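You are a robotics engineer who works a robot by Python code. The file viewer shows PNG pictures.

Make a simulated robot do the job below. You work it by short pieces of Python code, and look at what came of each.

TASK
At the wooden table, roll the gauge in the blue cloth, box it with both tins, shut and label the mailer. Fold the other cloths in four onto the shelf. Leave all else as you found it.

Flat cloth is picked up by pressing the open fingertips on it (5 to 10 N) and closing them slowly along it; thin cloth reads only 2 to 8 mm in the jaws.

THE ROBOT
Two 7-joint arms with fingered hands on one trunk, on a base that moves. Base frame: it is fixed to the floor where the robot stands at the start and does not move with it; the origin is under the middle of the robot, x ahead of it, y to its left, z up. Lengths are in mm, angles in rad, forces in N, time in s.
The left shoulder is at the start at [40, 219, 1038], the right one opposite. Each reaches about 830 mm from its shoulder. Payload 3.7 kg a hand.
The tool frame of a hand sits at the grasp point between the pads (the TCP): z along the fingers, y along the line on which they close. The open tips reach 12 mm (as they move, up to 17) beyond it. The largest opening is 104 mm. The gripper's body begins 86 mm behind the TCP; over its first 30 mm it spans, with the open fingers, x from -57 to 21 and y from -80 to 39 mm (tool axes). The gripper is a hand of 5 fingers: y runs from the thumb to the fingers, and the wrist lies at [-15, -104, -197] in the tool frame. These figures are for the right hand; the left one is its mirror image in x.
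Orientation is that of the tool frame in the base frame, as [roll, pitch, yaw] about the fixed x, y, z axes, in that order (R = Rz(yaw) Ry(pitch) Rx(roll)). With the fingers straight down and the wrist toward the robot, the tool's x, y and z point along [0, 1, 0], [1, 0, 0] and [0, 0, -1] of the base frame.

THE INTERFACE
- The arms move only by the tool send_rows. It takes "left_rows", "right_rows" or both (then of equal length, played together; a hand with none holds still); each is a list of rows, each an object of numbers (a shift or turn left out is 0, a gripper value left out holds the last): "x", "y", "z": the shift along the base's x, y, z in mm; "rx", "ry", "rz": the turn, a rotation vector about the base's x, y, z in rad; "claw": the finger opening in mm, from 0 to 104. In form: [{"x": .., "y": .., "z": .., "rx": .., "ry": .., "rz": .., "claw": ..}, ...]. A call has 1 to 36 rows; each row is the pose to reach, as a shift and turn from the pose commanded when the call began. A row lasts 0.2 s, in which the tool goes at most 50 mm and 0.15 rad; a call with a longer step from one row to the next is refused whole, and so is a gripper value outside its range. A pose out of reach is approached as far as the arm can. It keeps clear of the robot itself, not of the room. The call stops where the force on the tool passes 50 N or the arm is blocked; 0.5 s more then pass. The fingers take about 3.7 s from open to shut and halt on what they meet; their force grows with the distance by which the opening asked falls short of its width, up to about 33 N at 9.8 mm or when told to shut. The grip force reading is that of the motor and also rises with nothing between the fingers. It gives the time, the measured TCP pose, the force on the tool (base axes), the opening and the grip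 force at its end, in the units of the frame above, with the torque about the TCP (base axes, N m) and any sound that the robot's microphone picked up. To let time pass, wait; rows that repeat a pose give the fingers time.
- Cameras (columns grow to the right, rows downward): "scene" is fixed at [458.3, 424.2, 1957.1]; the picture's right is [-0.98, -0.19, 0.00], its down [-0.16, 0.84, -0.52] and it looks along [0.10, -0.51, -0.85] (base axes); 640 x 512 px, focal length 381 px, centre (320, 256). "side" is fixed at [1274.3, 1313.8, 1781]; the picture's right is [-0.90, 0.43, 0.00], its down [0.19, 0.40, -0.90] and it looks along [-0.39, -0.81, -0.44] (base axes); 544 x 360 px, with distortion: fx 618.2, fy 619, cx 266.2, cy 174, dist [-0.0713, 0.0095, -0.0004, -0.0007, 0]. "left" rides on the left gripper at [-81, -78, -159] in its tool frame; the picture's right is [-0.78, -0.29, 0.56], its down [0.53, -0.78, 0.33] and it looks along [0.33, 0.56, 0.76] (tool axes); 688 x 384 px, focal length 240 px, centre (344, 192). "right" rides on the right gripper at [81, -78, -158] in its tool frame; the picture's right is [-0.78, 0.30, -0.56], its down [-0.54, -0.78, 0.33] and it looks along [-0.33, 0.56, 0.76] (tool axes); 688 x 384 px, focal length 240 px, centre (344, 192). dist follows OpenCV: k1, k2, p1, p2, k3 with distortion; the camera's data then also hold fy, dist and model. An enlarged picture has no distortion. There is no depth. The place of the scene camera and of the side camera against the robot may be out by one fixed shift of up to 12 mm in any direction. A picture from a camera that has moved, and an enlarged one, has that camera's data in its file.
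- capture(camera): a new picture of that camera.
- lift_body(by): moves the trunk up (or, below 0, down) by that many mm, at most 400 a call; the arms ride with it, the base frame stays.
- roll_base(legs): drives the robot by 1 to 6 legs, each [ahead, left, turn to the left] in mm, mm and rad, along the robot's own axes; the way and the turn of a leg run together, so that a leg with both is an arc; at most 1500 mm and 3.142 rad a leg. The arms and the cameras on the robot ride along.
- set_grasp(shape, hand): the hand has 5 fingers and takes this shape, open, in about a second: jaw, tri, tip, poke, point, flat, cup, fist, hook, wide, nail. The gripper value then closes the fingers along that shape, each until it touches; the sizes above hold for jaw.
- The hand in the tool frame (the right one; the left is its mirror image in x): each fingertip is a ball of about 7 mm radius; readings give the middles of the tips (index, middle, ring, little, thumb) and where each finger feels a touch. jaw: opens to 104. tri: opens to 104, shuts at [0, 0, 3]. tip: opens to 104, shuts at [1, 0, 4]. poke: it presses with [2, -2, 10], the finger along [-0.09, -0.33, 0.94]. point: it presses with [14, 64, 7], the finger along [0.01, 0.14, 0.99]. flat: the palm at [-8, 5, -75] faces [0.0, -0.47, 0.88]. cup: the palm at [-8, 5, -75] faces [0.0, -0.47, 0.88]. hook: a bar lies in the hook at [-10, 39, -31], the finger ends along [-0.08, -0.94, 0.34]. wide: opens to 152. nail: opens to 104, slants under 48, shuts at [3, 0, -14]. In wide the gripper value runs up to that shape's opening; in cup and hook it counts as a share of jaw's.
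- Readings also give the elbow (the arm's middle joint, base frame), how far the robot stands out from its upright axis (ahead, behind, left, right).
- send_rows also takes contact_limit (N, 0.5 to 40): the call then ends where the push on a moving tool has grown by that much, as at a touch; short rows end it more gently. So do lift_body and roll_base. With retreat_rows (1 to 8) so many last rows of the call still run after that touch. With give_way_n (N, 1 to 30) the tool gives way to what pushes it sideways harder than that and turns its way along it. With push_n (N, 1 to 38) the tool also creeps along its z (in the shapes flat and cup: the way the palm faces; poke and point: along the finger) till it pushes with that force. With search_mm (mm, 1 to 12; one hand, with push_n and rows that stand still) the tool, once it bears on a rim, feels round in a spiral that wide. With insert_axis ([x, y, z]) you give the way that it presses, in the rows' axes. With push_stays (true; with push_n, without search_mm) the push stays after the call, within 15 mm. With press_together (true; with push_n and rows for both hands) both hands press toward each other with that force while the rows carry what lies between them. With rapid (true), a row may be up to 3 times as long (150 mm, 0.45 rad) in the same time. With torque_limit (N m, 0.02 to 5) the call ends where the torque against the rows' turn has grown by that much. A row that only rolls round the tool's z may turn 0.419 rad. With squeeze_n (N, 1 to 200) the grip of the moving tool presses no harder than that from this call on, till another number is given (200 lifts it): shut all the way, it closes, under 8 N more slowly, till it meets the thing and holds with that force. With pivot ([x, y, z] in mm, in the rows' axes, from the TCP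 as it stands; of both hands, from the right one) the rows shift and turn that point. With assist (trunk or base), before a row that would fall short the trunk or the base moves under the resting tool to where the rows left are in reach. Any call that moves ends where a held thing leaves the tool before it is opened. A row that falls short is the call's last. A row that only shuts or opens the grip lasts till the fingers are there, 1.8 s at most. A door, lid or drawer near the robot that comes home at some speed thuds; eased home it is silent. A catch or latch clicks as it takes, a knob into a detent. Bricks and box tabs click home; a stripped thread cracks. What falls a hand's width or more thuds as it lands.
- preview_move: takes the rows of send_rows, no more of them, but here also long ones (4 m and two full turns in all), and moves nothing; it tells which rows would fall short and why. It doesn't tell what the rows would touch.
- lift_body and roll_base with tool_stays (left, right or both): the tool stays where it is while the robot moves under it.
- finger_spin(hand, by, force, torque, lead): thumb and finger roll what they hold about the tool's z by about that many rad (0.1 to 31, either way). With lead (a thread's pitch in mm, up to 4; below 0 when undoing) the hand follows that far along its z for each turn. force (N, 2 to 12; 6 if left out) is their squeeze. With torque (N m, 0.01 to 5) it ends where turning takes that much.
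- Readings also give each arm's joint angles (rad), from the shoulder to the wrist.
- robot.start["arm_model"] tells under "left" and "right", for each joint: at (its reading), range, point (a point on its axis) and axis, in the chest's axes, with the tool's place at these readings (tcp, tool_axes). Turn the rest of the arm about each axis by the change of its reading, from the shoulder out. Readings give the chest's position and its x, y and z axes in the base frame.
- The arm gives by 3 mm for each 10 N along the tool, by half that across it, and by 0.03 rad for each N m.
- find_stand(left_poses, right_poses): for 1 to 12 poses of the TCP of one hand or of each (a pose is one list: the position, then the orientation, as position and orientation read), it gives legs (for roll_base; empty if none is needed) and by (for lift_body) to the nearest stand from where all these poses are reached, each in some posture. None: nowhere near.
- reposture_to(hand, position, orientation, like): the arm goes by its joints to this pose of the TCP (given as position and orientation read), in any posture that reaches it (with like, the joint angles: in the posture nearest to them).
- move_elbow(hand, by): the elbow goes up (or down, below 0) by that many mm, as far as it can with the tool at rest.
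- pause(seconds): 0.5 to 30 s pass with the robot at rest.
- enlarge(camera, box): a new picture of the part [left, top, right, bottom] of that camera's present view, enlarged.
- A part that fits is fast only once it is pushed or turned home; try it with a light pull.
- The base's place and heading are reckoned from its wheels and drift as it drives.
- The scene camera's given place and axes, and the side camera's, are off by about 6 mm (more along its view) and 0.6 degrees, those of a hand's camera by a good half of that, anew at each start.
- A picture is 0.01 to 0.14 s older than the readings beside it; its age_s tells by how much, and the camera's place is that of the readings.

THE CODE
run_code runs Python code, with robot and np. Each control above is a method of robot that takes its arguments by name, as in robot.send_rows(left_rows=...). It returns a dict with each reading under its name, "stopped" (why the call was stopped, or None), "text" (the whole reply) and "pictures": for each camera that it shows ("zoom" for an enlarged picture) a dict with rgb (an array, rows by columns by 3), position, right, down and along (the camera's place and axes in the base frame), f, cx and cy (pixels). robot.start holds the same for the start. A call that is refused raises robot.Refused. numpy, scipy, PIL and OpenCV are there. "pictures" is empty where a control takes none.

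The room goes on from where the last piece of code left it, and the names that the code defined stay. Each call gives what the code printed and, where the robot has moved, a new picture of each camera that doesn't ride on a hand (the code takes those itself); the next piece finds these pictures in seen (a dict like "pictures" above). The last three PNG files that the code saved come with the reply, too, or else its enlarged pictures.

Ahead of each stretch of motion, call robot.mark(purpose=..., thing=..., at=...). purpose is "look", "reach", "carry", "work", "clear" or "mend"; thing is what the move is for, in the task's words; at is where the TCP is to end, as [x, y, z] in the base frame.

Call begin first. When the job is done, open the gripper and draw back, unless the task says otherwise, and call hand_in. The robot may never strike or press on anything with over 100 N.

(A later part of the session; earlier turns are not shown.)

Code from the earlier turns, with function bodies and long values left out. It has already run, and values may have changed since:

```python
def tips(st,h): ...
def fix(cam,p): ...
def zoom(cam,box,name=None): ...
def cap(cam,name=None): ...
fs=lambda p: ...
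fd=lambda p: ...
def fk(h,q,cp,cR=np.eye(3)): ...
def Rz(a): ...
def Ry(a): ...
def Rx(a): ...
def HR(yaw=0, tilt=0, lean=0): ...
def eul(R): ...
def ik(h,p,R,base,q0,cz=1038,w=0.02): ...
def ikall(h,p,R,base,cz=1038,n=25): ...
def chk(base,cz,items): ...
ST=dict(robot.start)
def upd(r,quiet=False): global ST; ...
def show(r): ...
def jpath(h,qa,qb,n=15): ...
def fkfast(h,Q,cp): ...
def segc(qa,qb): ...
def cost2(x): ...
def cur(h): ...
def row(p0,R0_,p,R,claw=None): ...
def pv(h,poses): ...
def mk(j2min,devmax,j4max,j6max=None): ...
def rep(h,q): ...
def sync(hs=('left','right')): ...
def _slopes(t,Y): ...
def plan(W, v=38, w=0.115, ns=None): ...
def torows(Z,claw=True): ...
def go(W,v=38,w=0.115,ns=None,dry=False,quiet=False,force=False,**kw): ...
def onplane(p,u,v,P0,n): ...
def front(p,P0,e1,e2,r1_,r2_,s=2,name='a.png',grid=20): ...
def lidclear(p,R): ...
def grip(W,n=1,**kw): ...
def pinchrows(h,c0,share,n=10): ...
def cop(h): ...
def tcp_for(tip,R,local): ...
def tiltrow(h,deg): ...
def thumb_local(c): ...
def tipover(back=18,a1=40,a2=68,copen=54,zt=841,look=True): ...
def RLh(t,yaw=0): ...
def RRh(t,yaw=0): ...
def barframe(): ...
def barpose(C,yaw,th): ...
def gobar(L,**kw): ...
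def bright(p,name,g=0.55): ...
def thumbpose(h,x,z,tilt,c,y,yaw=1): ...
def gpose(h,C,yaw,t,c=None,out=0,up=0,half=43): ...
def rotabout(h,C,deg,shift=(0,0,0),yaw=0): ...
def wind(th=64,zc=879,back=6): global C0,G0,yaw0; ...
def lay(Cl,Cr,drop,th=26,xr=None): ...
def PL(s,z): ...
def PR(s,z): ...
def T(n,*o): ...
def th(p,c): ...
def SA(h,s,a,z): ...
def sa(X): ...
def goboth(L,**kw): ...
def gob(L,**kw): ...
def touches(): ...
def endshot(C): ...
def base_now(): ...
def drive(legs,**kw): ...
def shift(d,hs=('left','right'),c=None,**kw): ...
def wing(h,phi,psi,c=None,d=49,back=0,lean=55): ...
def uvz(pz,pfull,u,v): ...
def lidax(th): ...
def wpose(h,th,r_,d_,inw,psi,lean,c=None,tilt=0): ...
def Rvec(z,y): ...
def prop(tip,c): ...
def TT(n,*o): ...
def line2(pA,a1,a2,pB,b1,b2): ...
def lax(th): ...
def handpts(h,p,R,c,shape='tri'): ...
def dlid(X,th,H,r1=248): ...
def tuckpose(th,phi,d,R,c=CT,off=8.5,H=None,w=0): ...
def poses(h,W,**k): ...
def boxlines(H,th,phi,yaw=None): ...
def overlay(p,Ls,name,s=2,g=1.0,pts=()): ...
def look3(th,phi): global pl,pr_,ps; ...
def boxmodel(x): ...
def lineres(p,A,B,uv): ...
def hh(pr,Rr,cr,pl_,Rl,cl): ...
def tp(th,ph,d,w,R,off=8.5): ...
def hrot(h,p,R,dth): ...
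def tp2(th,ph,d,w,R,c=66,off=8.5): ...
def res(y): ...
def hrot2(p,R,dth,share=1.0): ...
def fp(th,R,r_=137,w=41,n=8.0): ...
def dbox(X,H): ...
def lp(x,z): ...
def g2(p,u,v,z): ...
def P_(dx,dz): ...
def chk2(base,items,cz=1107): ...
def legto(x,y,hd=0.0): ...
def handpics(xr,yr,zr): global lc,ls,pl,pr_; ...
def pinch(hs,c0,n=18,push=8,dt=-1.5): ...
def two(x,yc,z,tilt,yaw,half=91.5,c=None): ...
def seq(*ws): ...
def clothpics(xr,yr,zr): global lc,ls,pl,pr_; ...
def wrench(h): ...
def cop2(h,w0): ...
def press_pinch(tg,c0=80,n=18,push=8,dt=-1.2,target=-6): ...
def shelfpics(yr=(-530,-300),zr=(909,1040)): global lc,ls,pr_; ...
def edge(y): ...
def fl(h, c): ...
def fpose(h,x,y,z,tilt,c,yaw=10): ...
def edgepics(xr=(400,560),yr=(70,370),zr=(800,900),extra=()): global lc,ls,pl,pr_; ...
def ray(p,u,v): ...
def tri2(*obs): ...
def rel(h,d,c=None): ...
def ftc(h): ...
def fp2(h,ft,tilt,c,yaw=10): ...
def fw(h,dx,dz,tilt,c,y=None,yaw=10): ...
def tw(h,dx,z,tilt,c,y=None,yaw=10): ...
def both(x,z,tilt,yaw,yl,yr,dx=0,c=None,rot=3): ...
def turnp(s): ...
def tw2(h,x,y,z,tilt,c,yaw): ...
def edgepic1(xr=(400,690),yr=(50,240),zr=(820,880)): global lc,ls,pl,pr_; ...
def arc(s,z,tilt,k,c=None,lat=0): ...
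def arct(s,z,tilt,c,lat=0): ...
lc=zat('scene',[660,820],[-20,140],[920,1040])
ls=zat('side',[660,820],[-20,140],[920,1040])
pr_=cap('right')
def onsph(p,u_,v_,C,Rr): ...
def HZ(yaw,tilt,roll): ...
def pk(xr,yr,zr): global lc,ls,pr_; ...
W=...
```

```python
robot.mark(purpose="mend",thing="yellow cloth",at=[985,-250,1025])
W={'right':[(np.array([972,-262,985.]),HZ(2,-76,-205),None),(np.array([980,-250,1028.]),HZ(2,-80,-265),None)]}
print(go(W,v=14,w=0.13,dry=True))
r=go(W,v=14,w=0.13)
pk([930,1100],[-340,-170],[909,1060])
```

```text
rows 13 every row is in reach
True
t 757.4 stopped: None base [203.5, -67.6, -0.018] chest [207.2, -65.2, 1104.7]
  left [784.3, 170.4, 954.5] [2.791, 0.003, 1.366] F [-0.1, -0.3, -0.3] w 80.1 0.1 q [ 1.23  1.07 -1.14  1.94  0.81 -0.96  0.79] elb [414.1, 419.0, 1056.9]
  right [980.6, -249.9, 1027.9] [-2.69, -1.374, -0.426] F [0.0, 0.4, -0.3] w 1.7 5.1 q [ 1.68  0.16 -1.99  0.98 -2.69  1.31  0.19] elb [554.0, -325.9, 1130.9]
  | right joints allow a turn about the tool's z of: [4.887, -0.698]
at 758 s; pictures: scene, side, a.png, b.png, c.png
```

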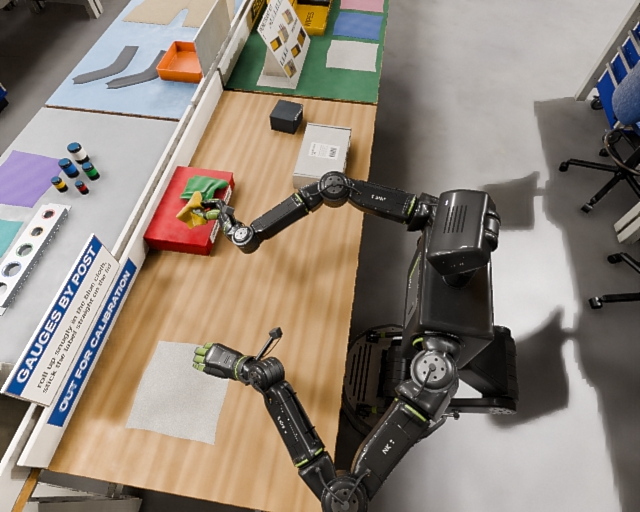

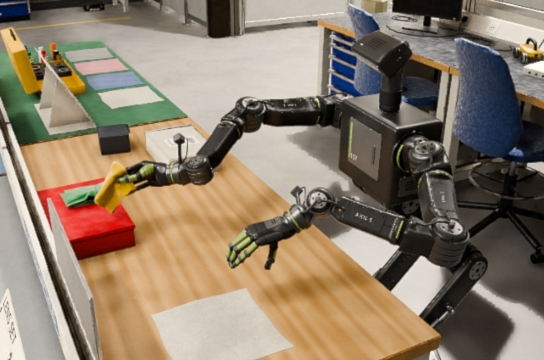

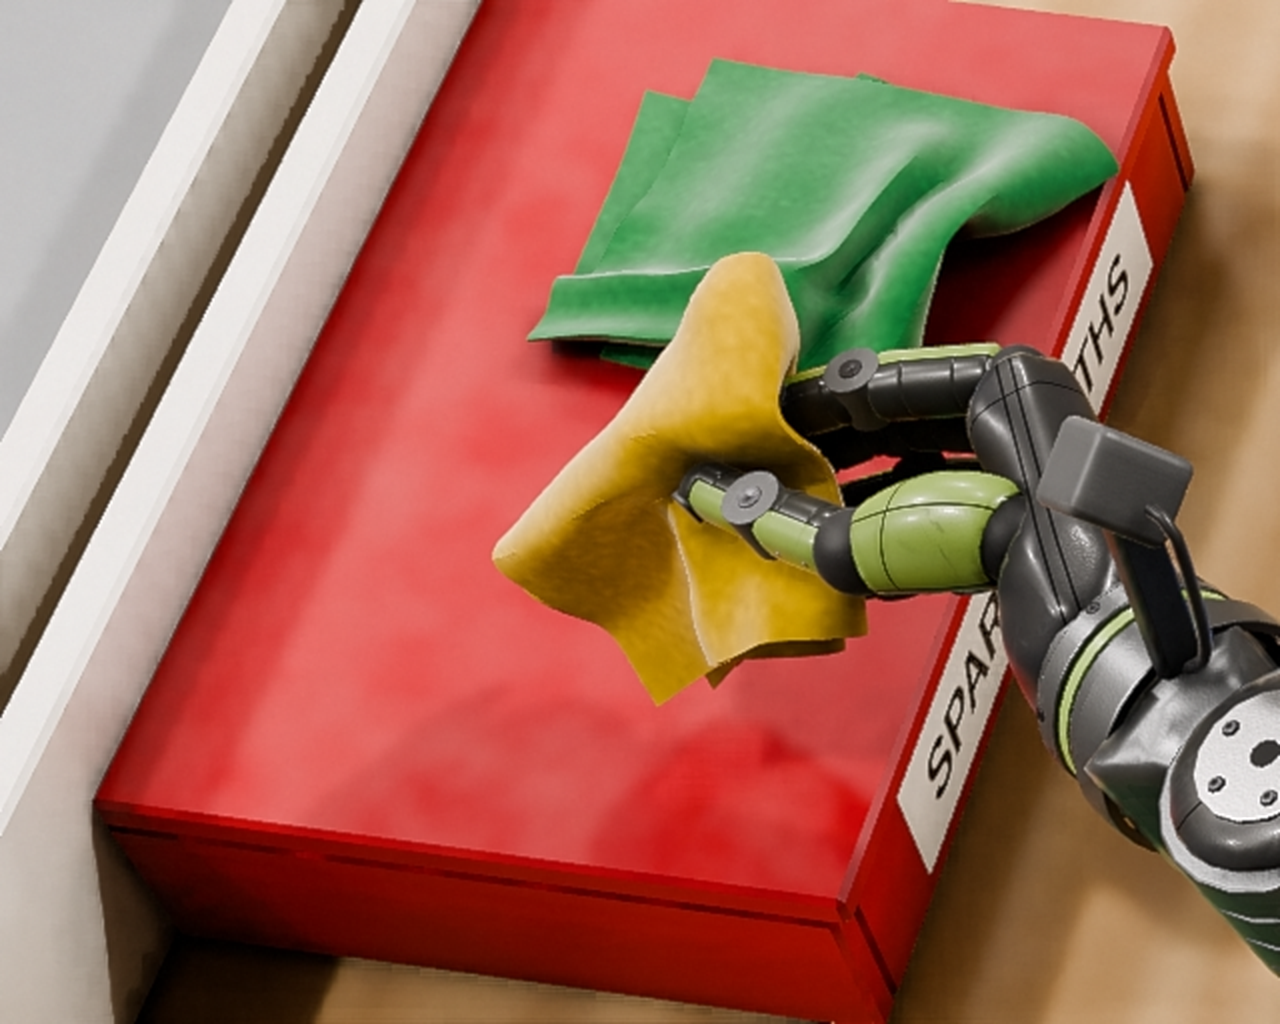

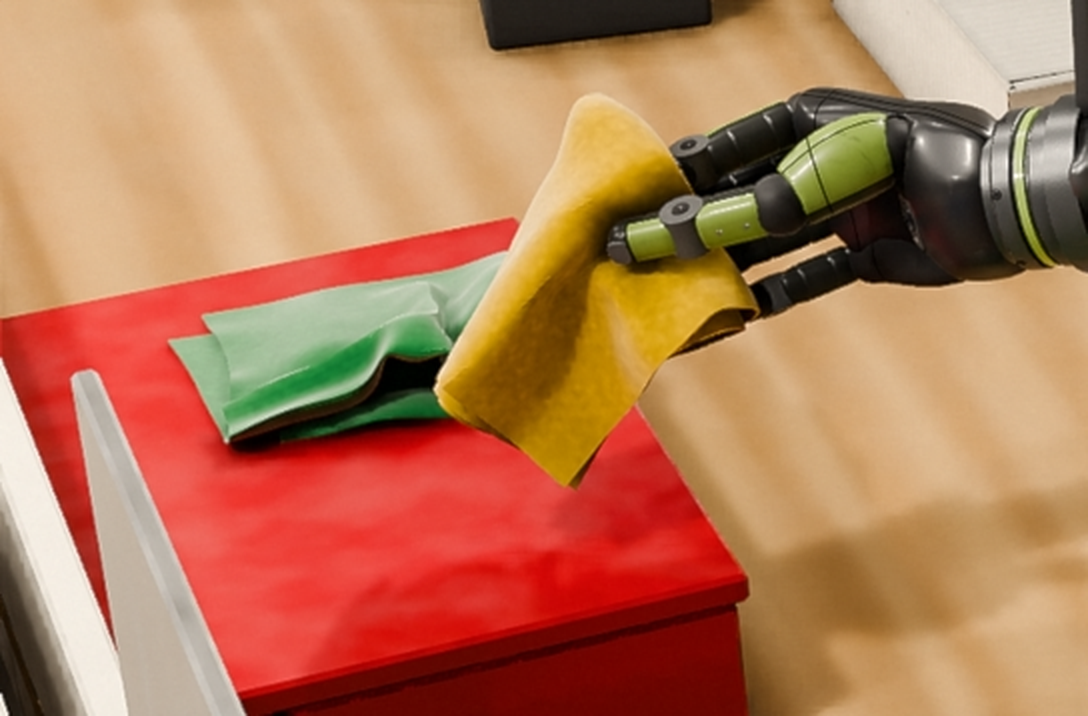

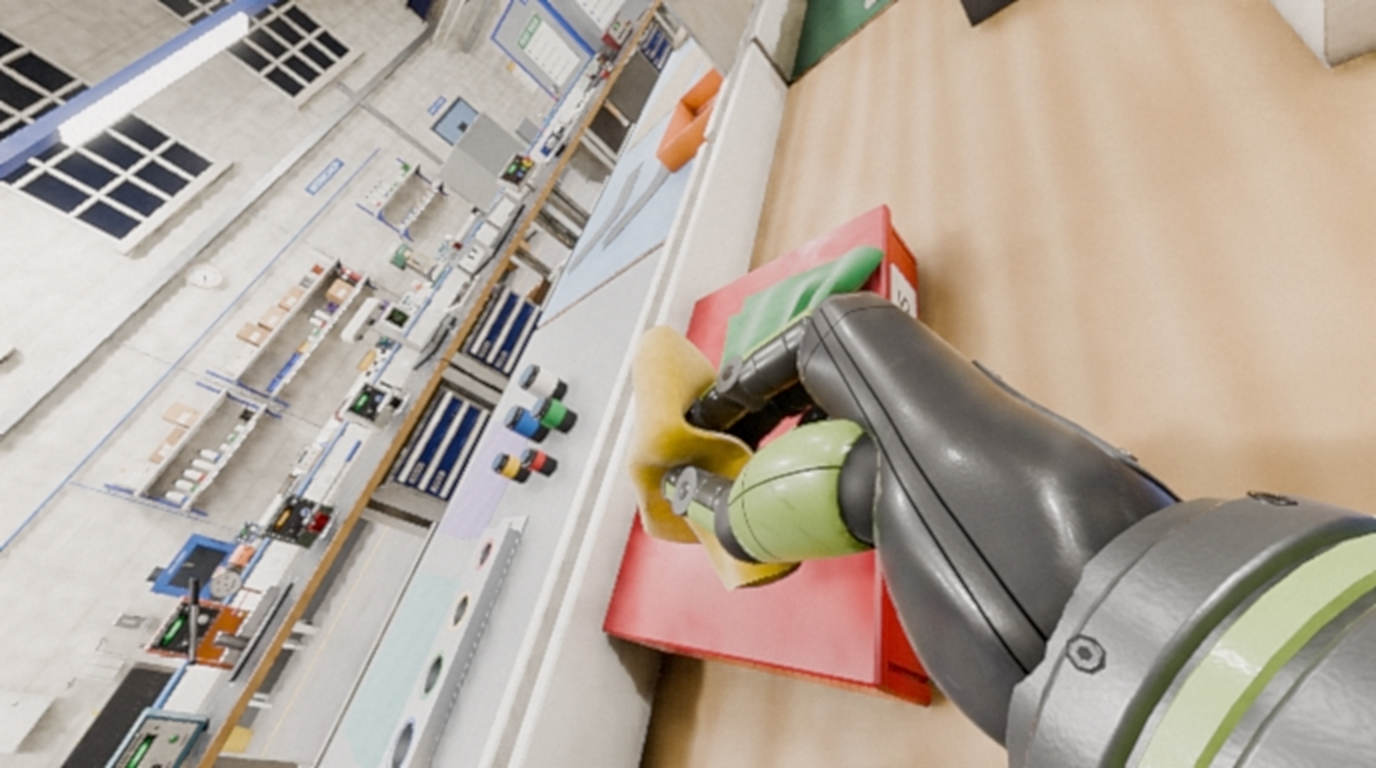

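```python
print(tri2((lc,660,704),(ls,568,487)),tri2((lc,712,686),(ls,578,488)),tri2((lc,497,555),(ls,440,395)))
robot.mark(purpose="carry",thing="yellow cloth",at=[966,-264,942])
W={'right':[(np.array([1013,-220,1030.]),HZ(2,-84,-262),None),(np.array([998,-238,996.]),HZ(2,-84,-248),None),(np.array([980,-256,965.]),HZ(2,-79,-228),None)]}
r=go(W,v=11)
pk([930,1100],[-340,-170],[909,1000])
```

```text
(array([1020.04, -219.49,  943.67]), [0.5, 0.5]) (array([1013.67, -234.73,  933.76]), [0.2, 0.2]) (array([1059.31, -232.34,  984.7 ]), [0.7, 0.7])
t 760.8 stopped: None base [203.5, -67.6, -0.018] chest [207.0, -65.3, 1109.0]
  left [784.2, 170.5, 954.2] [2.791, 0.003, 1.366] F [-0.1, 0.0, -0.4] w 80.1 0.1 q [ 1.22  1.08 -1.14  1.94  0.8  -0.95  0.79] elb [412.9, 418.9, 1059.0]
  right [980.5, -256.4, 964.7] [-1.849, -0.816, -1.328] F [-0.2, 0.5, -0.5] w 1.7 5.3 q [ 1.59  0.21 -1.81  0.92 -2.43  1.16  0.46] elb [552.9, -340.1, 1109.9]
  | right joints allow a turn about the tool's z of: [4.363, -1.222]
at 761 s; pictures: scene, side, a.png, b.png, c.png
```

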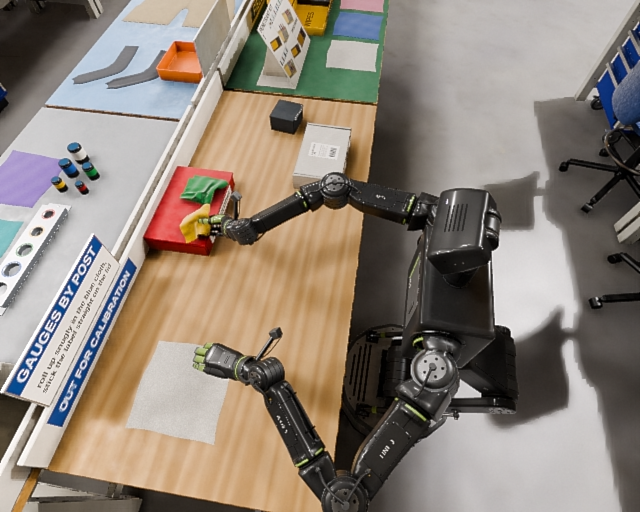

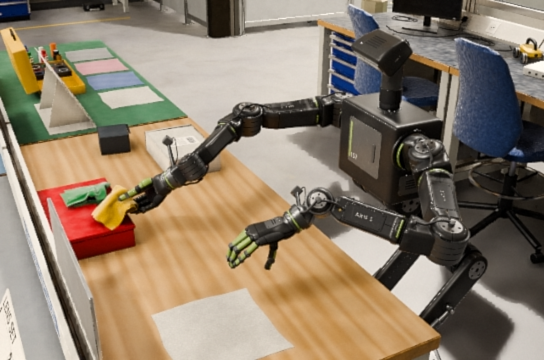

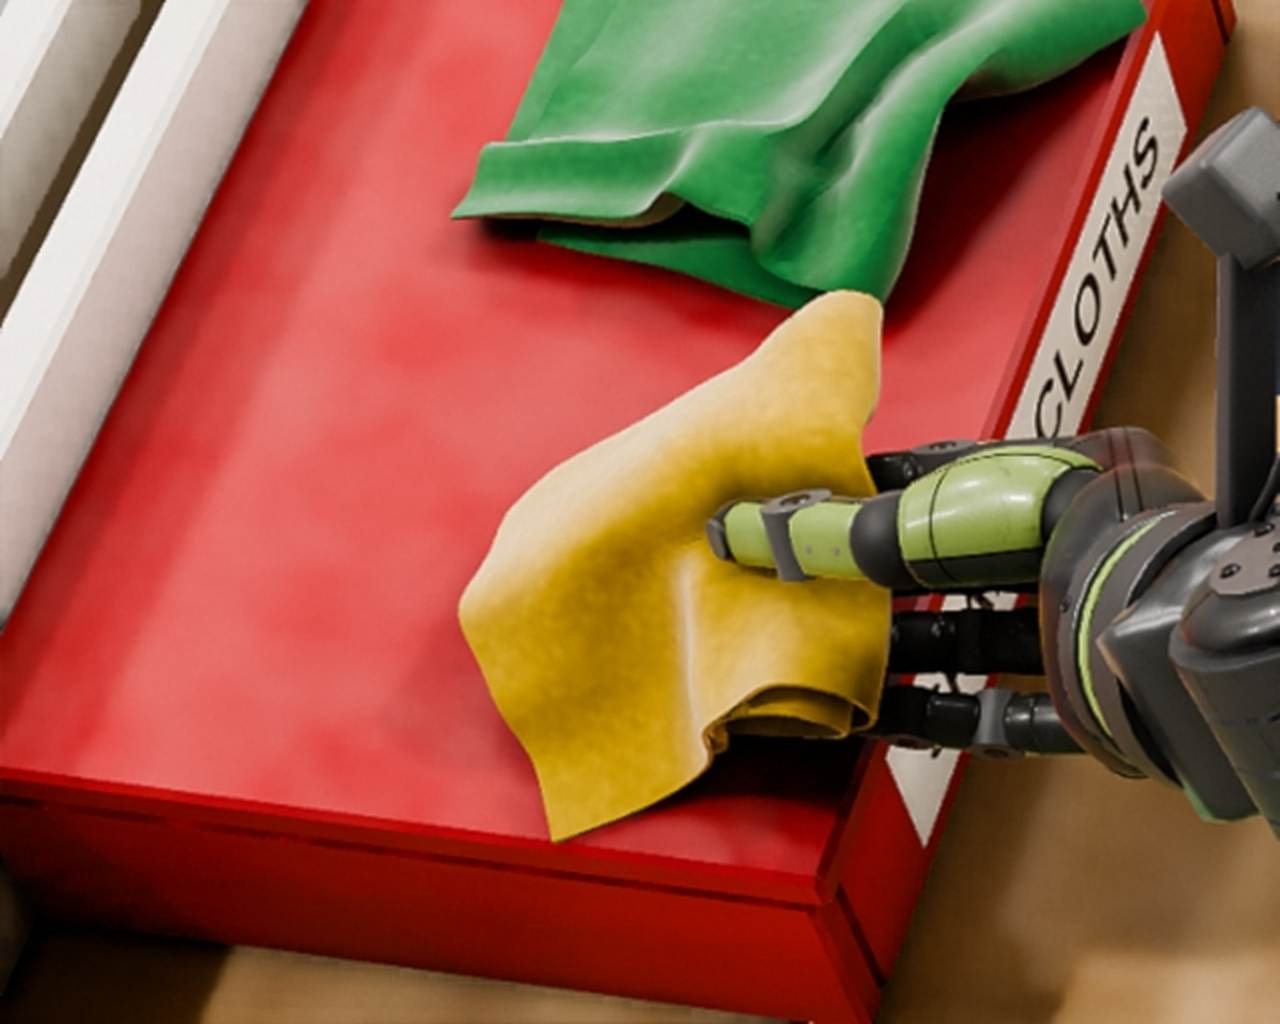

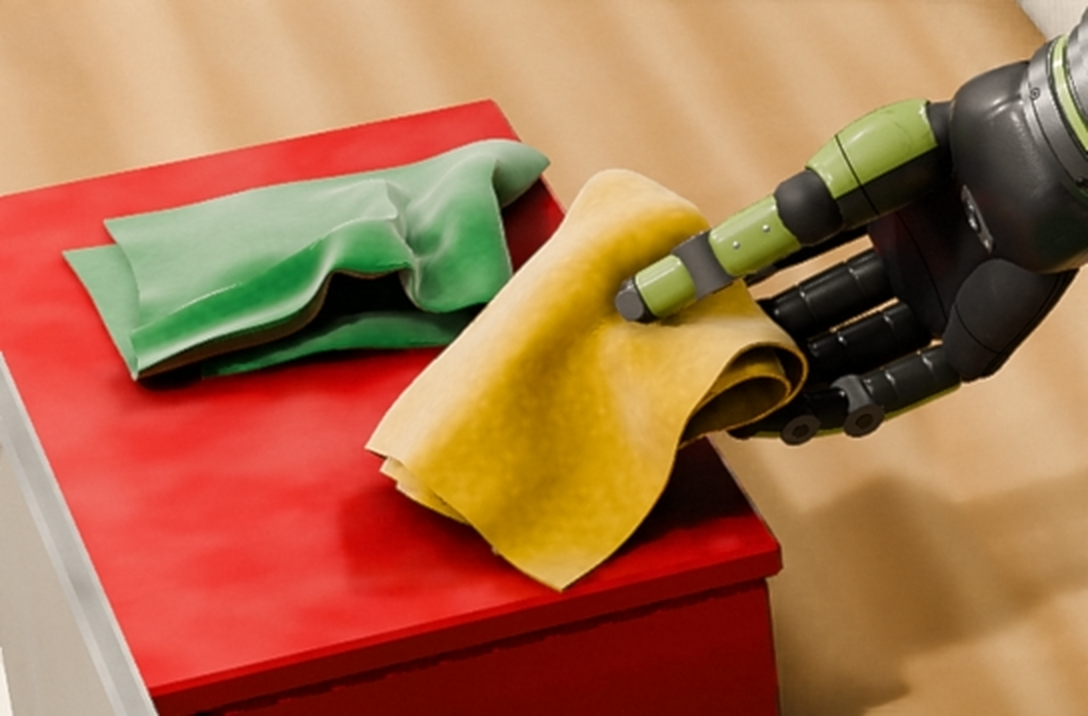

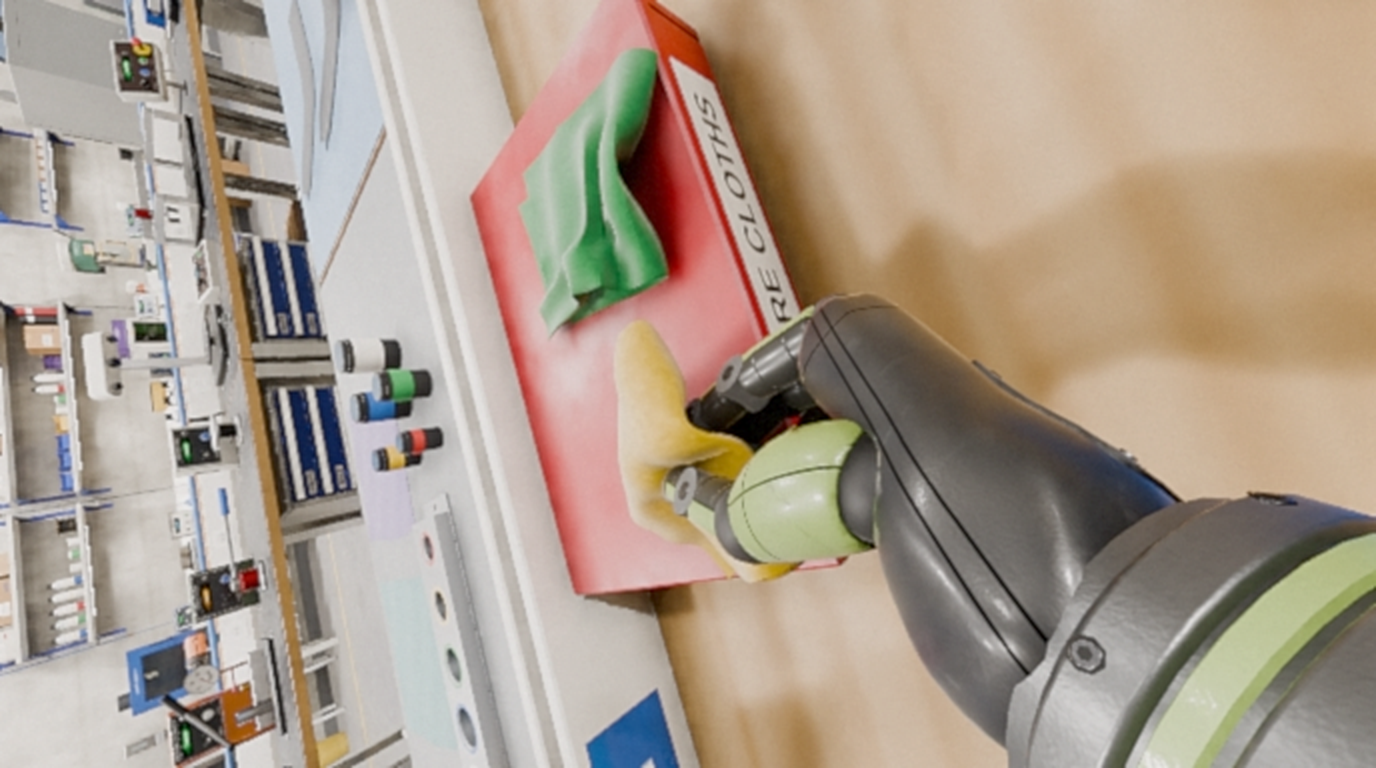

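```python
W={'right':[(np.array([970,-270,950.]),HZ(0,-74,-208),None),(np.array([962,-279,934.]),HZ(-2,-68,-188),None)]}
r=go(W,v=9,w=0.09)
pk([930,1100],[-350,-170],[909,980])
```

```text
t 763.3 stopped: None base [203.5, -67.6, -0.018] chest [207.0, -65.4, 1109.0]
  left [784.3, 170.5, 954.4] [2.791, 0.003, 1.366] F [-0.1, 0.1, -0.4] w 80.1 0.1 q [ 1.22  1.08 -1.14  1.94  0.8  -0.95  0.79] elb [412.9, 418.9, 1059.0]
  right [962.7, -279.4, 933.7] [-1.961, -0.131, -1.554] F [0.1, 0.6, -0.4] w 1.7 5.2 q [ 1.53  0.29 -1.5   0.79 -2.01  1.17  0.5 ] elb [548.0, -364.0, 1099.0]
  | right joints allow a turn about the tool's z of: [3.491, -2.094]
at 763 s; pictures: scene, side, a.png, b.png, c.png
```

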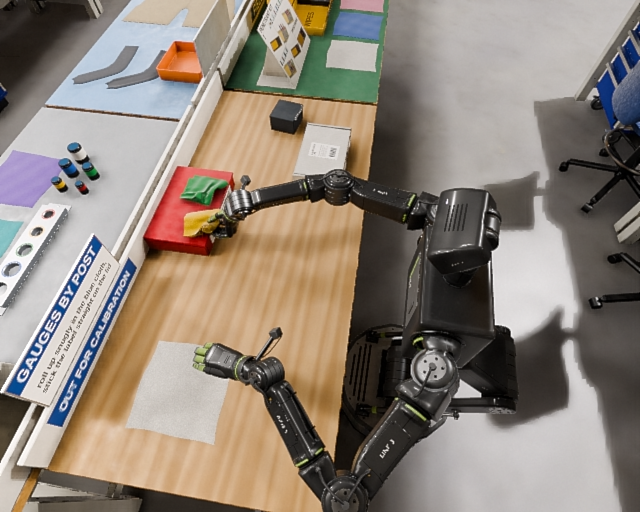

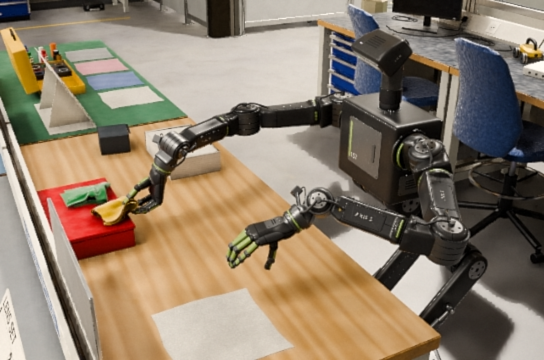

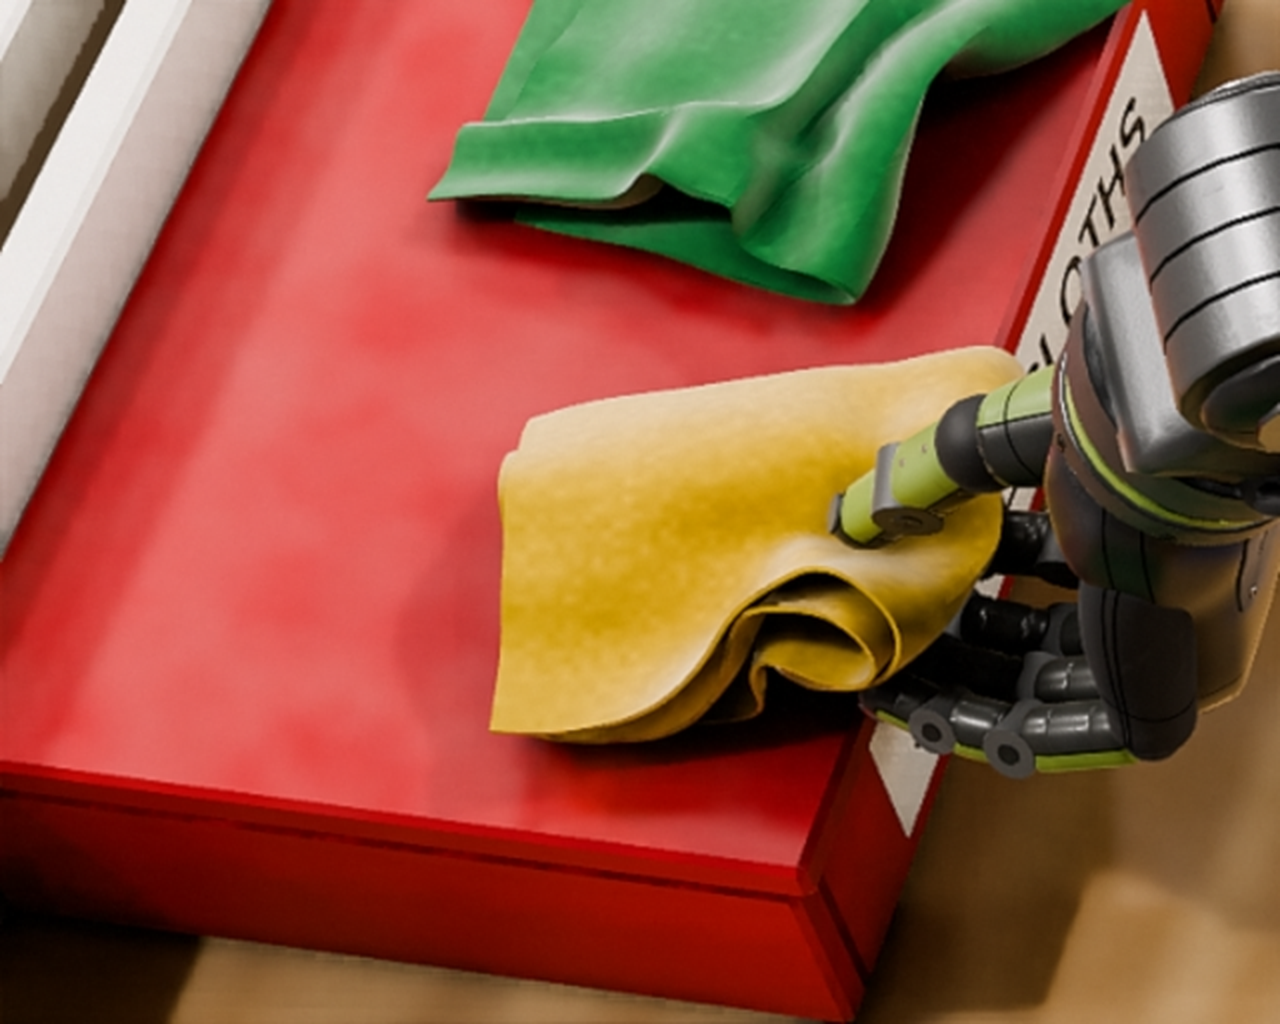

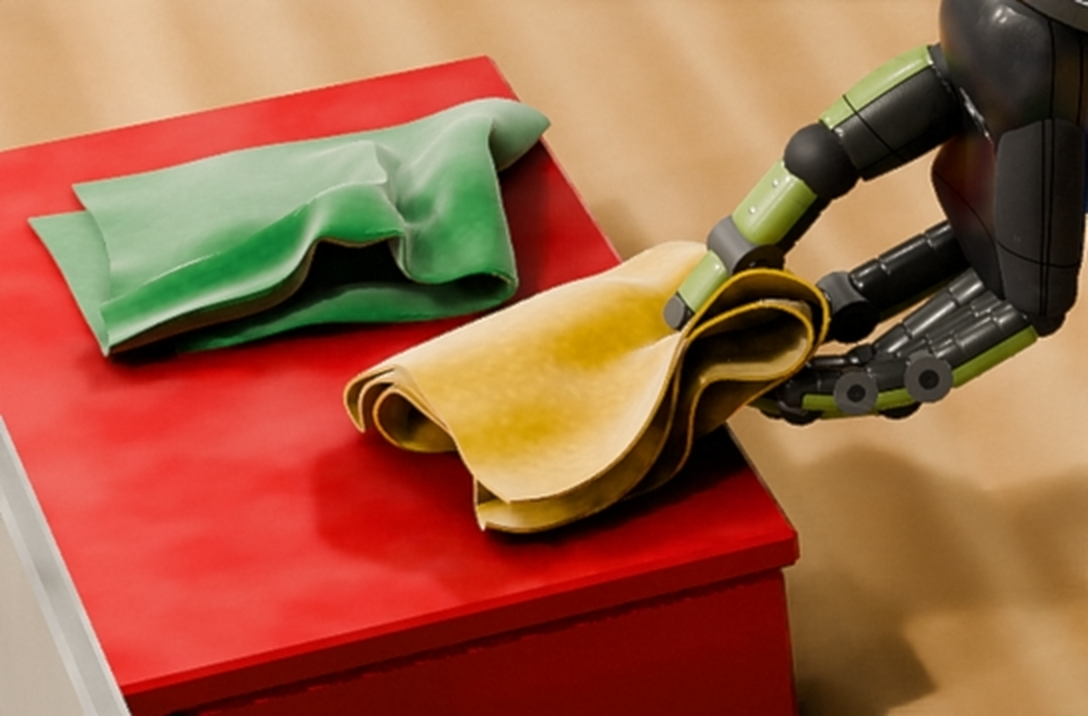

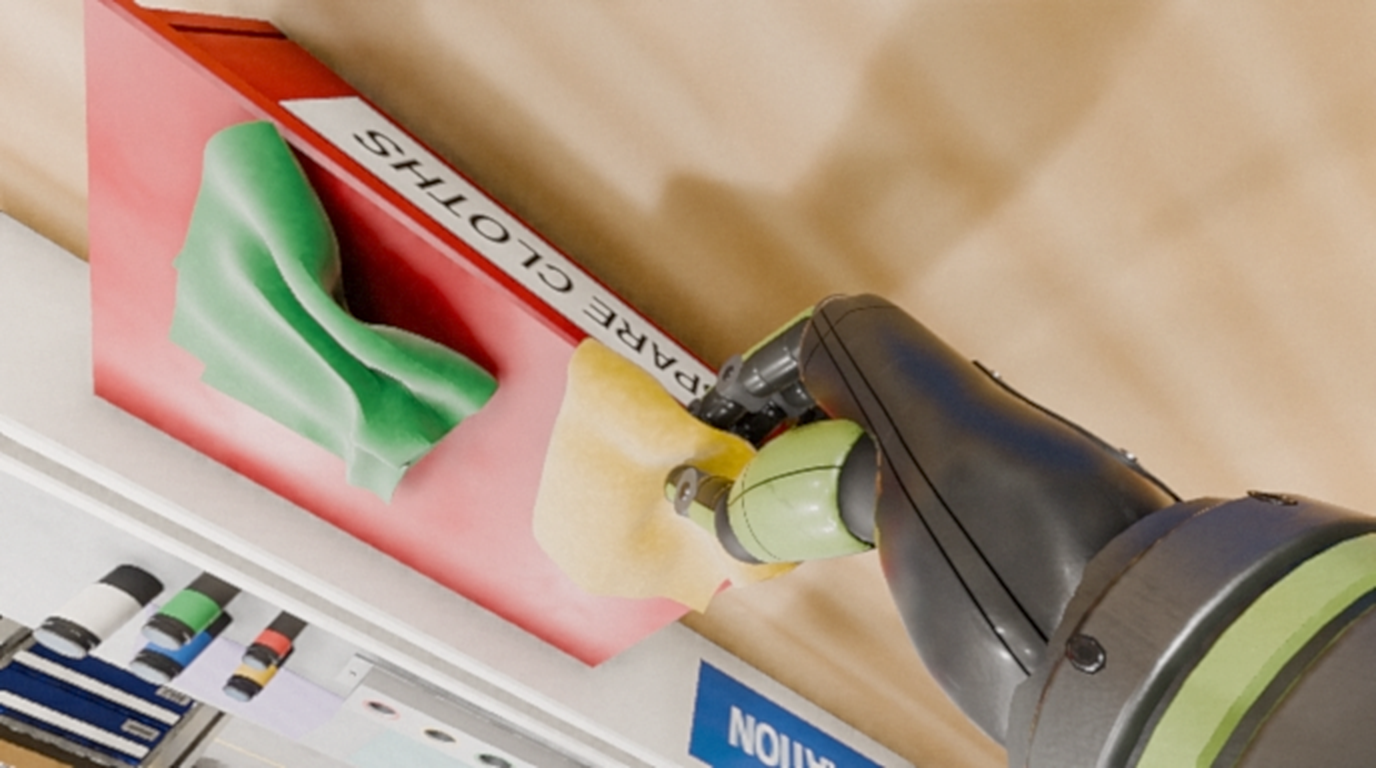

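```python
W={'right':[(np.array([960,-256,931.]),HZ(-10,-68,-180),None)]}
r=go(W,v=8,w=0.06)
pk([930,1100],[-350,-170],[909,980])
```

```text
t 764.3 stopped: None base [203.5, -67.6, -0.018] chest [207.1, -65.1, 1109.0]
  left [784.3, 170.7, 954.3] [2.791, 0.003, 1.366] F [-0.1, 0.0, -0.4] w 80.1 0.1 q [ 1.22  1.08 -1.14  1.94  0.8  -0.95  0.79] elb [412.9, 418.9, 1059.0]
  right [961.2, -256.1, 931.0] [-1.954, 0.002, -1.744] F [-0.2, 0.4, -0.5] w 1.7 5.5 q [ 1.53  0.22 -1.47  0.74 -2.02  1.18  0.74] elb [553.0, -341.2, 1098.2]
  | right joints allow a turn about the tool's z of: [3.142, -2.443]
at 764 s; pictures: scene, side, a.png, b.png, c.png
```

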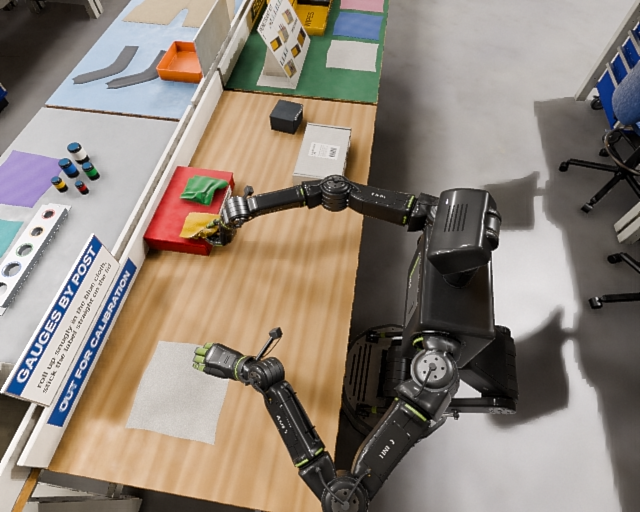

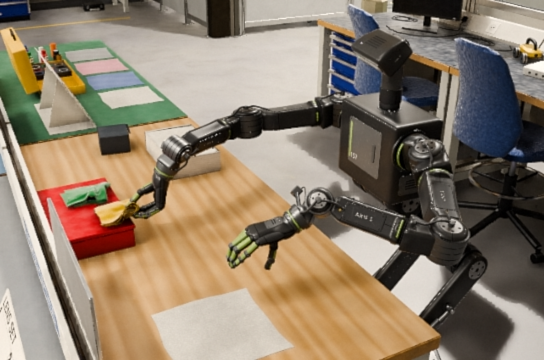

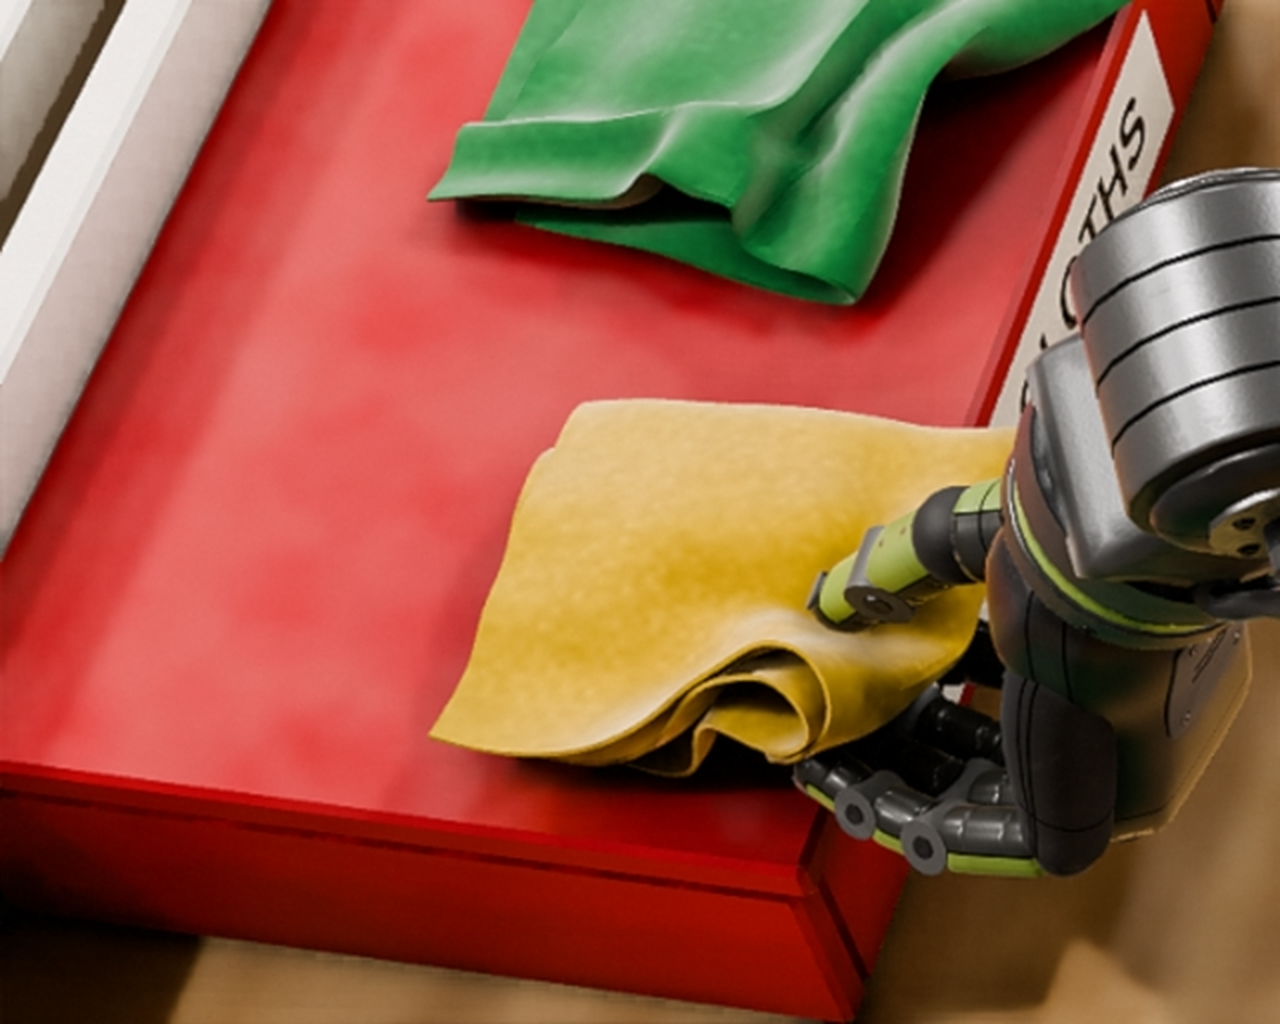

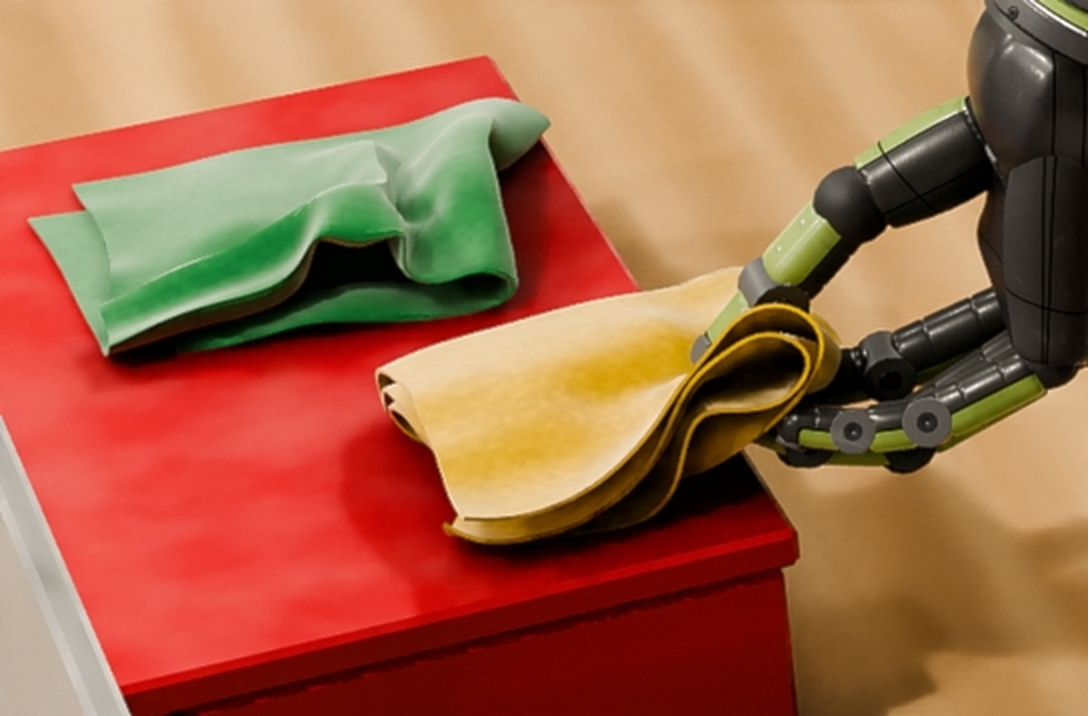

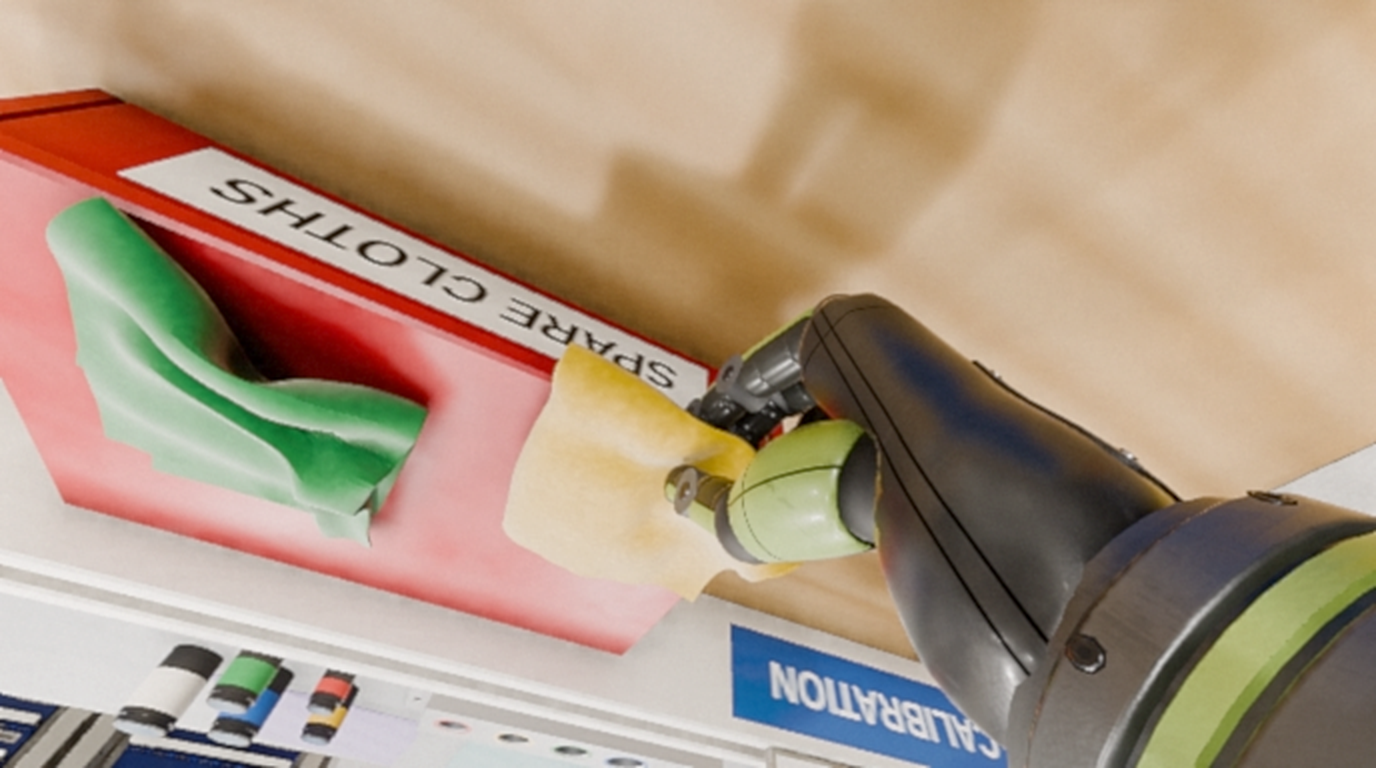

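```python
robot.mark(purpose="clear",thing="yellow cloth",at=[950,-256,908])
th=tips(ST,'right')[4];print(tips(ST,'right').round(1))
R1=HZ(-6,-62,-180);R2=HZ(-4,-61,-180)
W={'right':[(tcp_for(th+[0,0,2],R1,thumb_local(10)),R1,10),(tcp_for(th+[0,0,-1],R2,thumb_local(24)),R2,24),(tcp_for(th+[3,0,-6],R2,thumb_local(38)),R2,38)]}
print([w[0].round() for w in W['right']])
go(W,ns=[3,3,3],dry=True)
```

```text
[[ 961.5 -262.8  919.9]
 [ 962.5 -245.8  922.5]
 [ 964.5 -229.7  927.1]
 [ 955.9 -212.3  931.6]
 [ 964.3 -258.5  933.6]]
[array([ 956., -258.,  926.]), array([ 952., -258.,  917.]), array([ 952., -257.,  906.])]
rows 9 every row is in reach
at 764 s; pictures: scene, side
```

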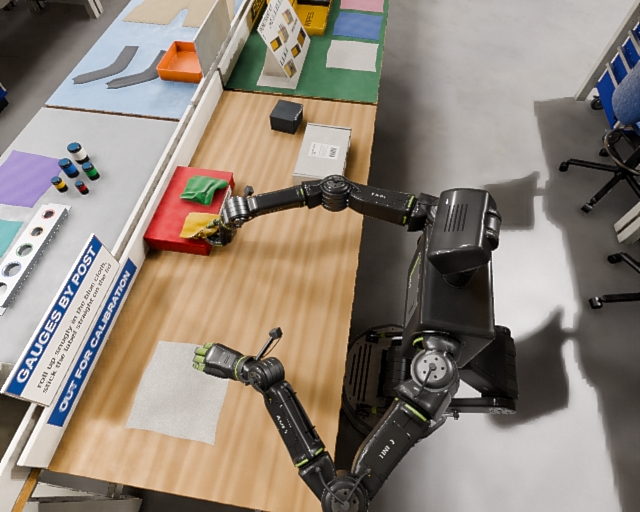

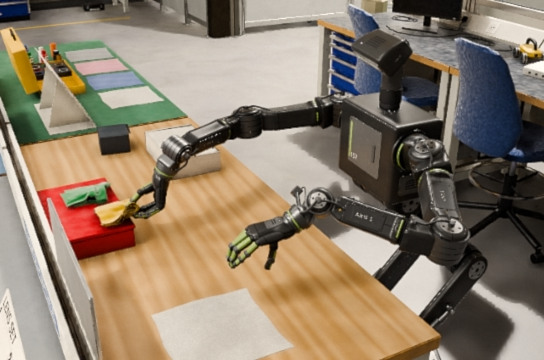

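```python
r=go(W,ns=[3,3,3])
print(tips(ST,'right').round(1))
pk([930,1100],[-350,-170],[900,960])
```

```text
t 766.5 stopped: None base [203.5, -67.6, -0.018] chest [207.1, -65.3, 1109.0]
  left [784.3, 170.6, 954.3] [2.791, 0.003, 1.366] F [0.0, -0.1, -0.4] w 80.1 0.2 q [ 1.22  1.08 -1.14  1.94  0.8  -0.95  0.79] elb [412.9, 418.9, 1059.0]
  right [952.7, -257.6, 905.2] [-2.075, -0.003, -1.645] F [-0.1, 0.4, -0.7] w 37.5 0.0 q [ 1.5   0.2  -1.44  0.64 -1.92  1.22  0.53] elb [553.2, -334.9, 1091.0]
  | right joints allow a turn about the tool's z of: [3.142, -2.443]
[[ 942.7 -262.5  880.4]
 [ 944.6 -246.   880.5]
 [ 942.4 -230.   881.9]
 [ 931.1 -212.9  885.2]
 [ 967.8 -257.7  927.4]]
at 766 s; pictures: scene, side, a.png, b.png, c.png
```

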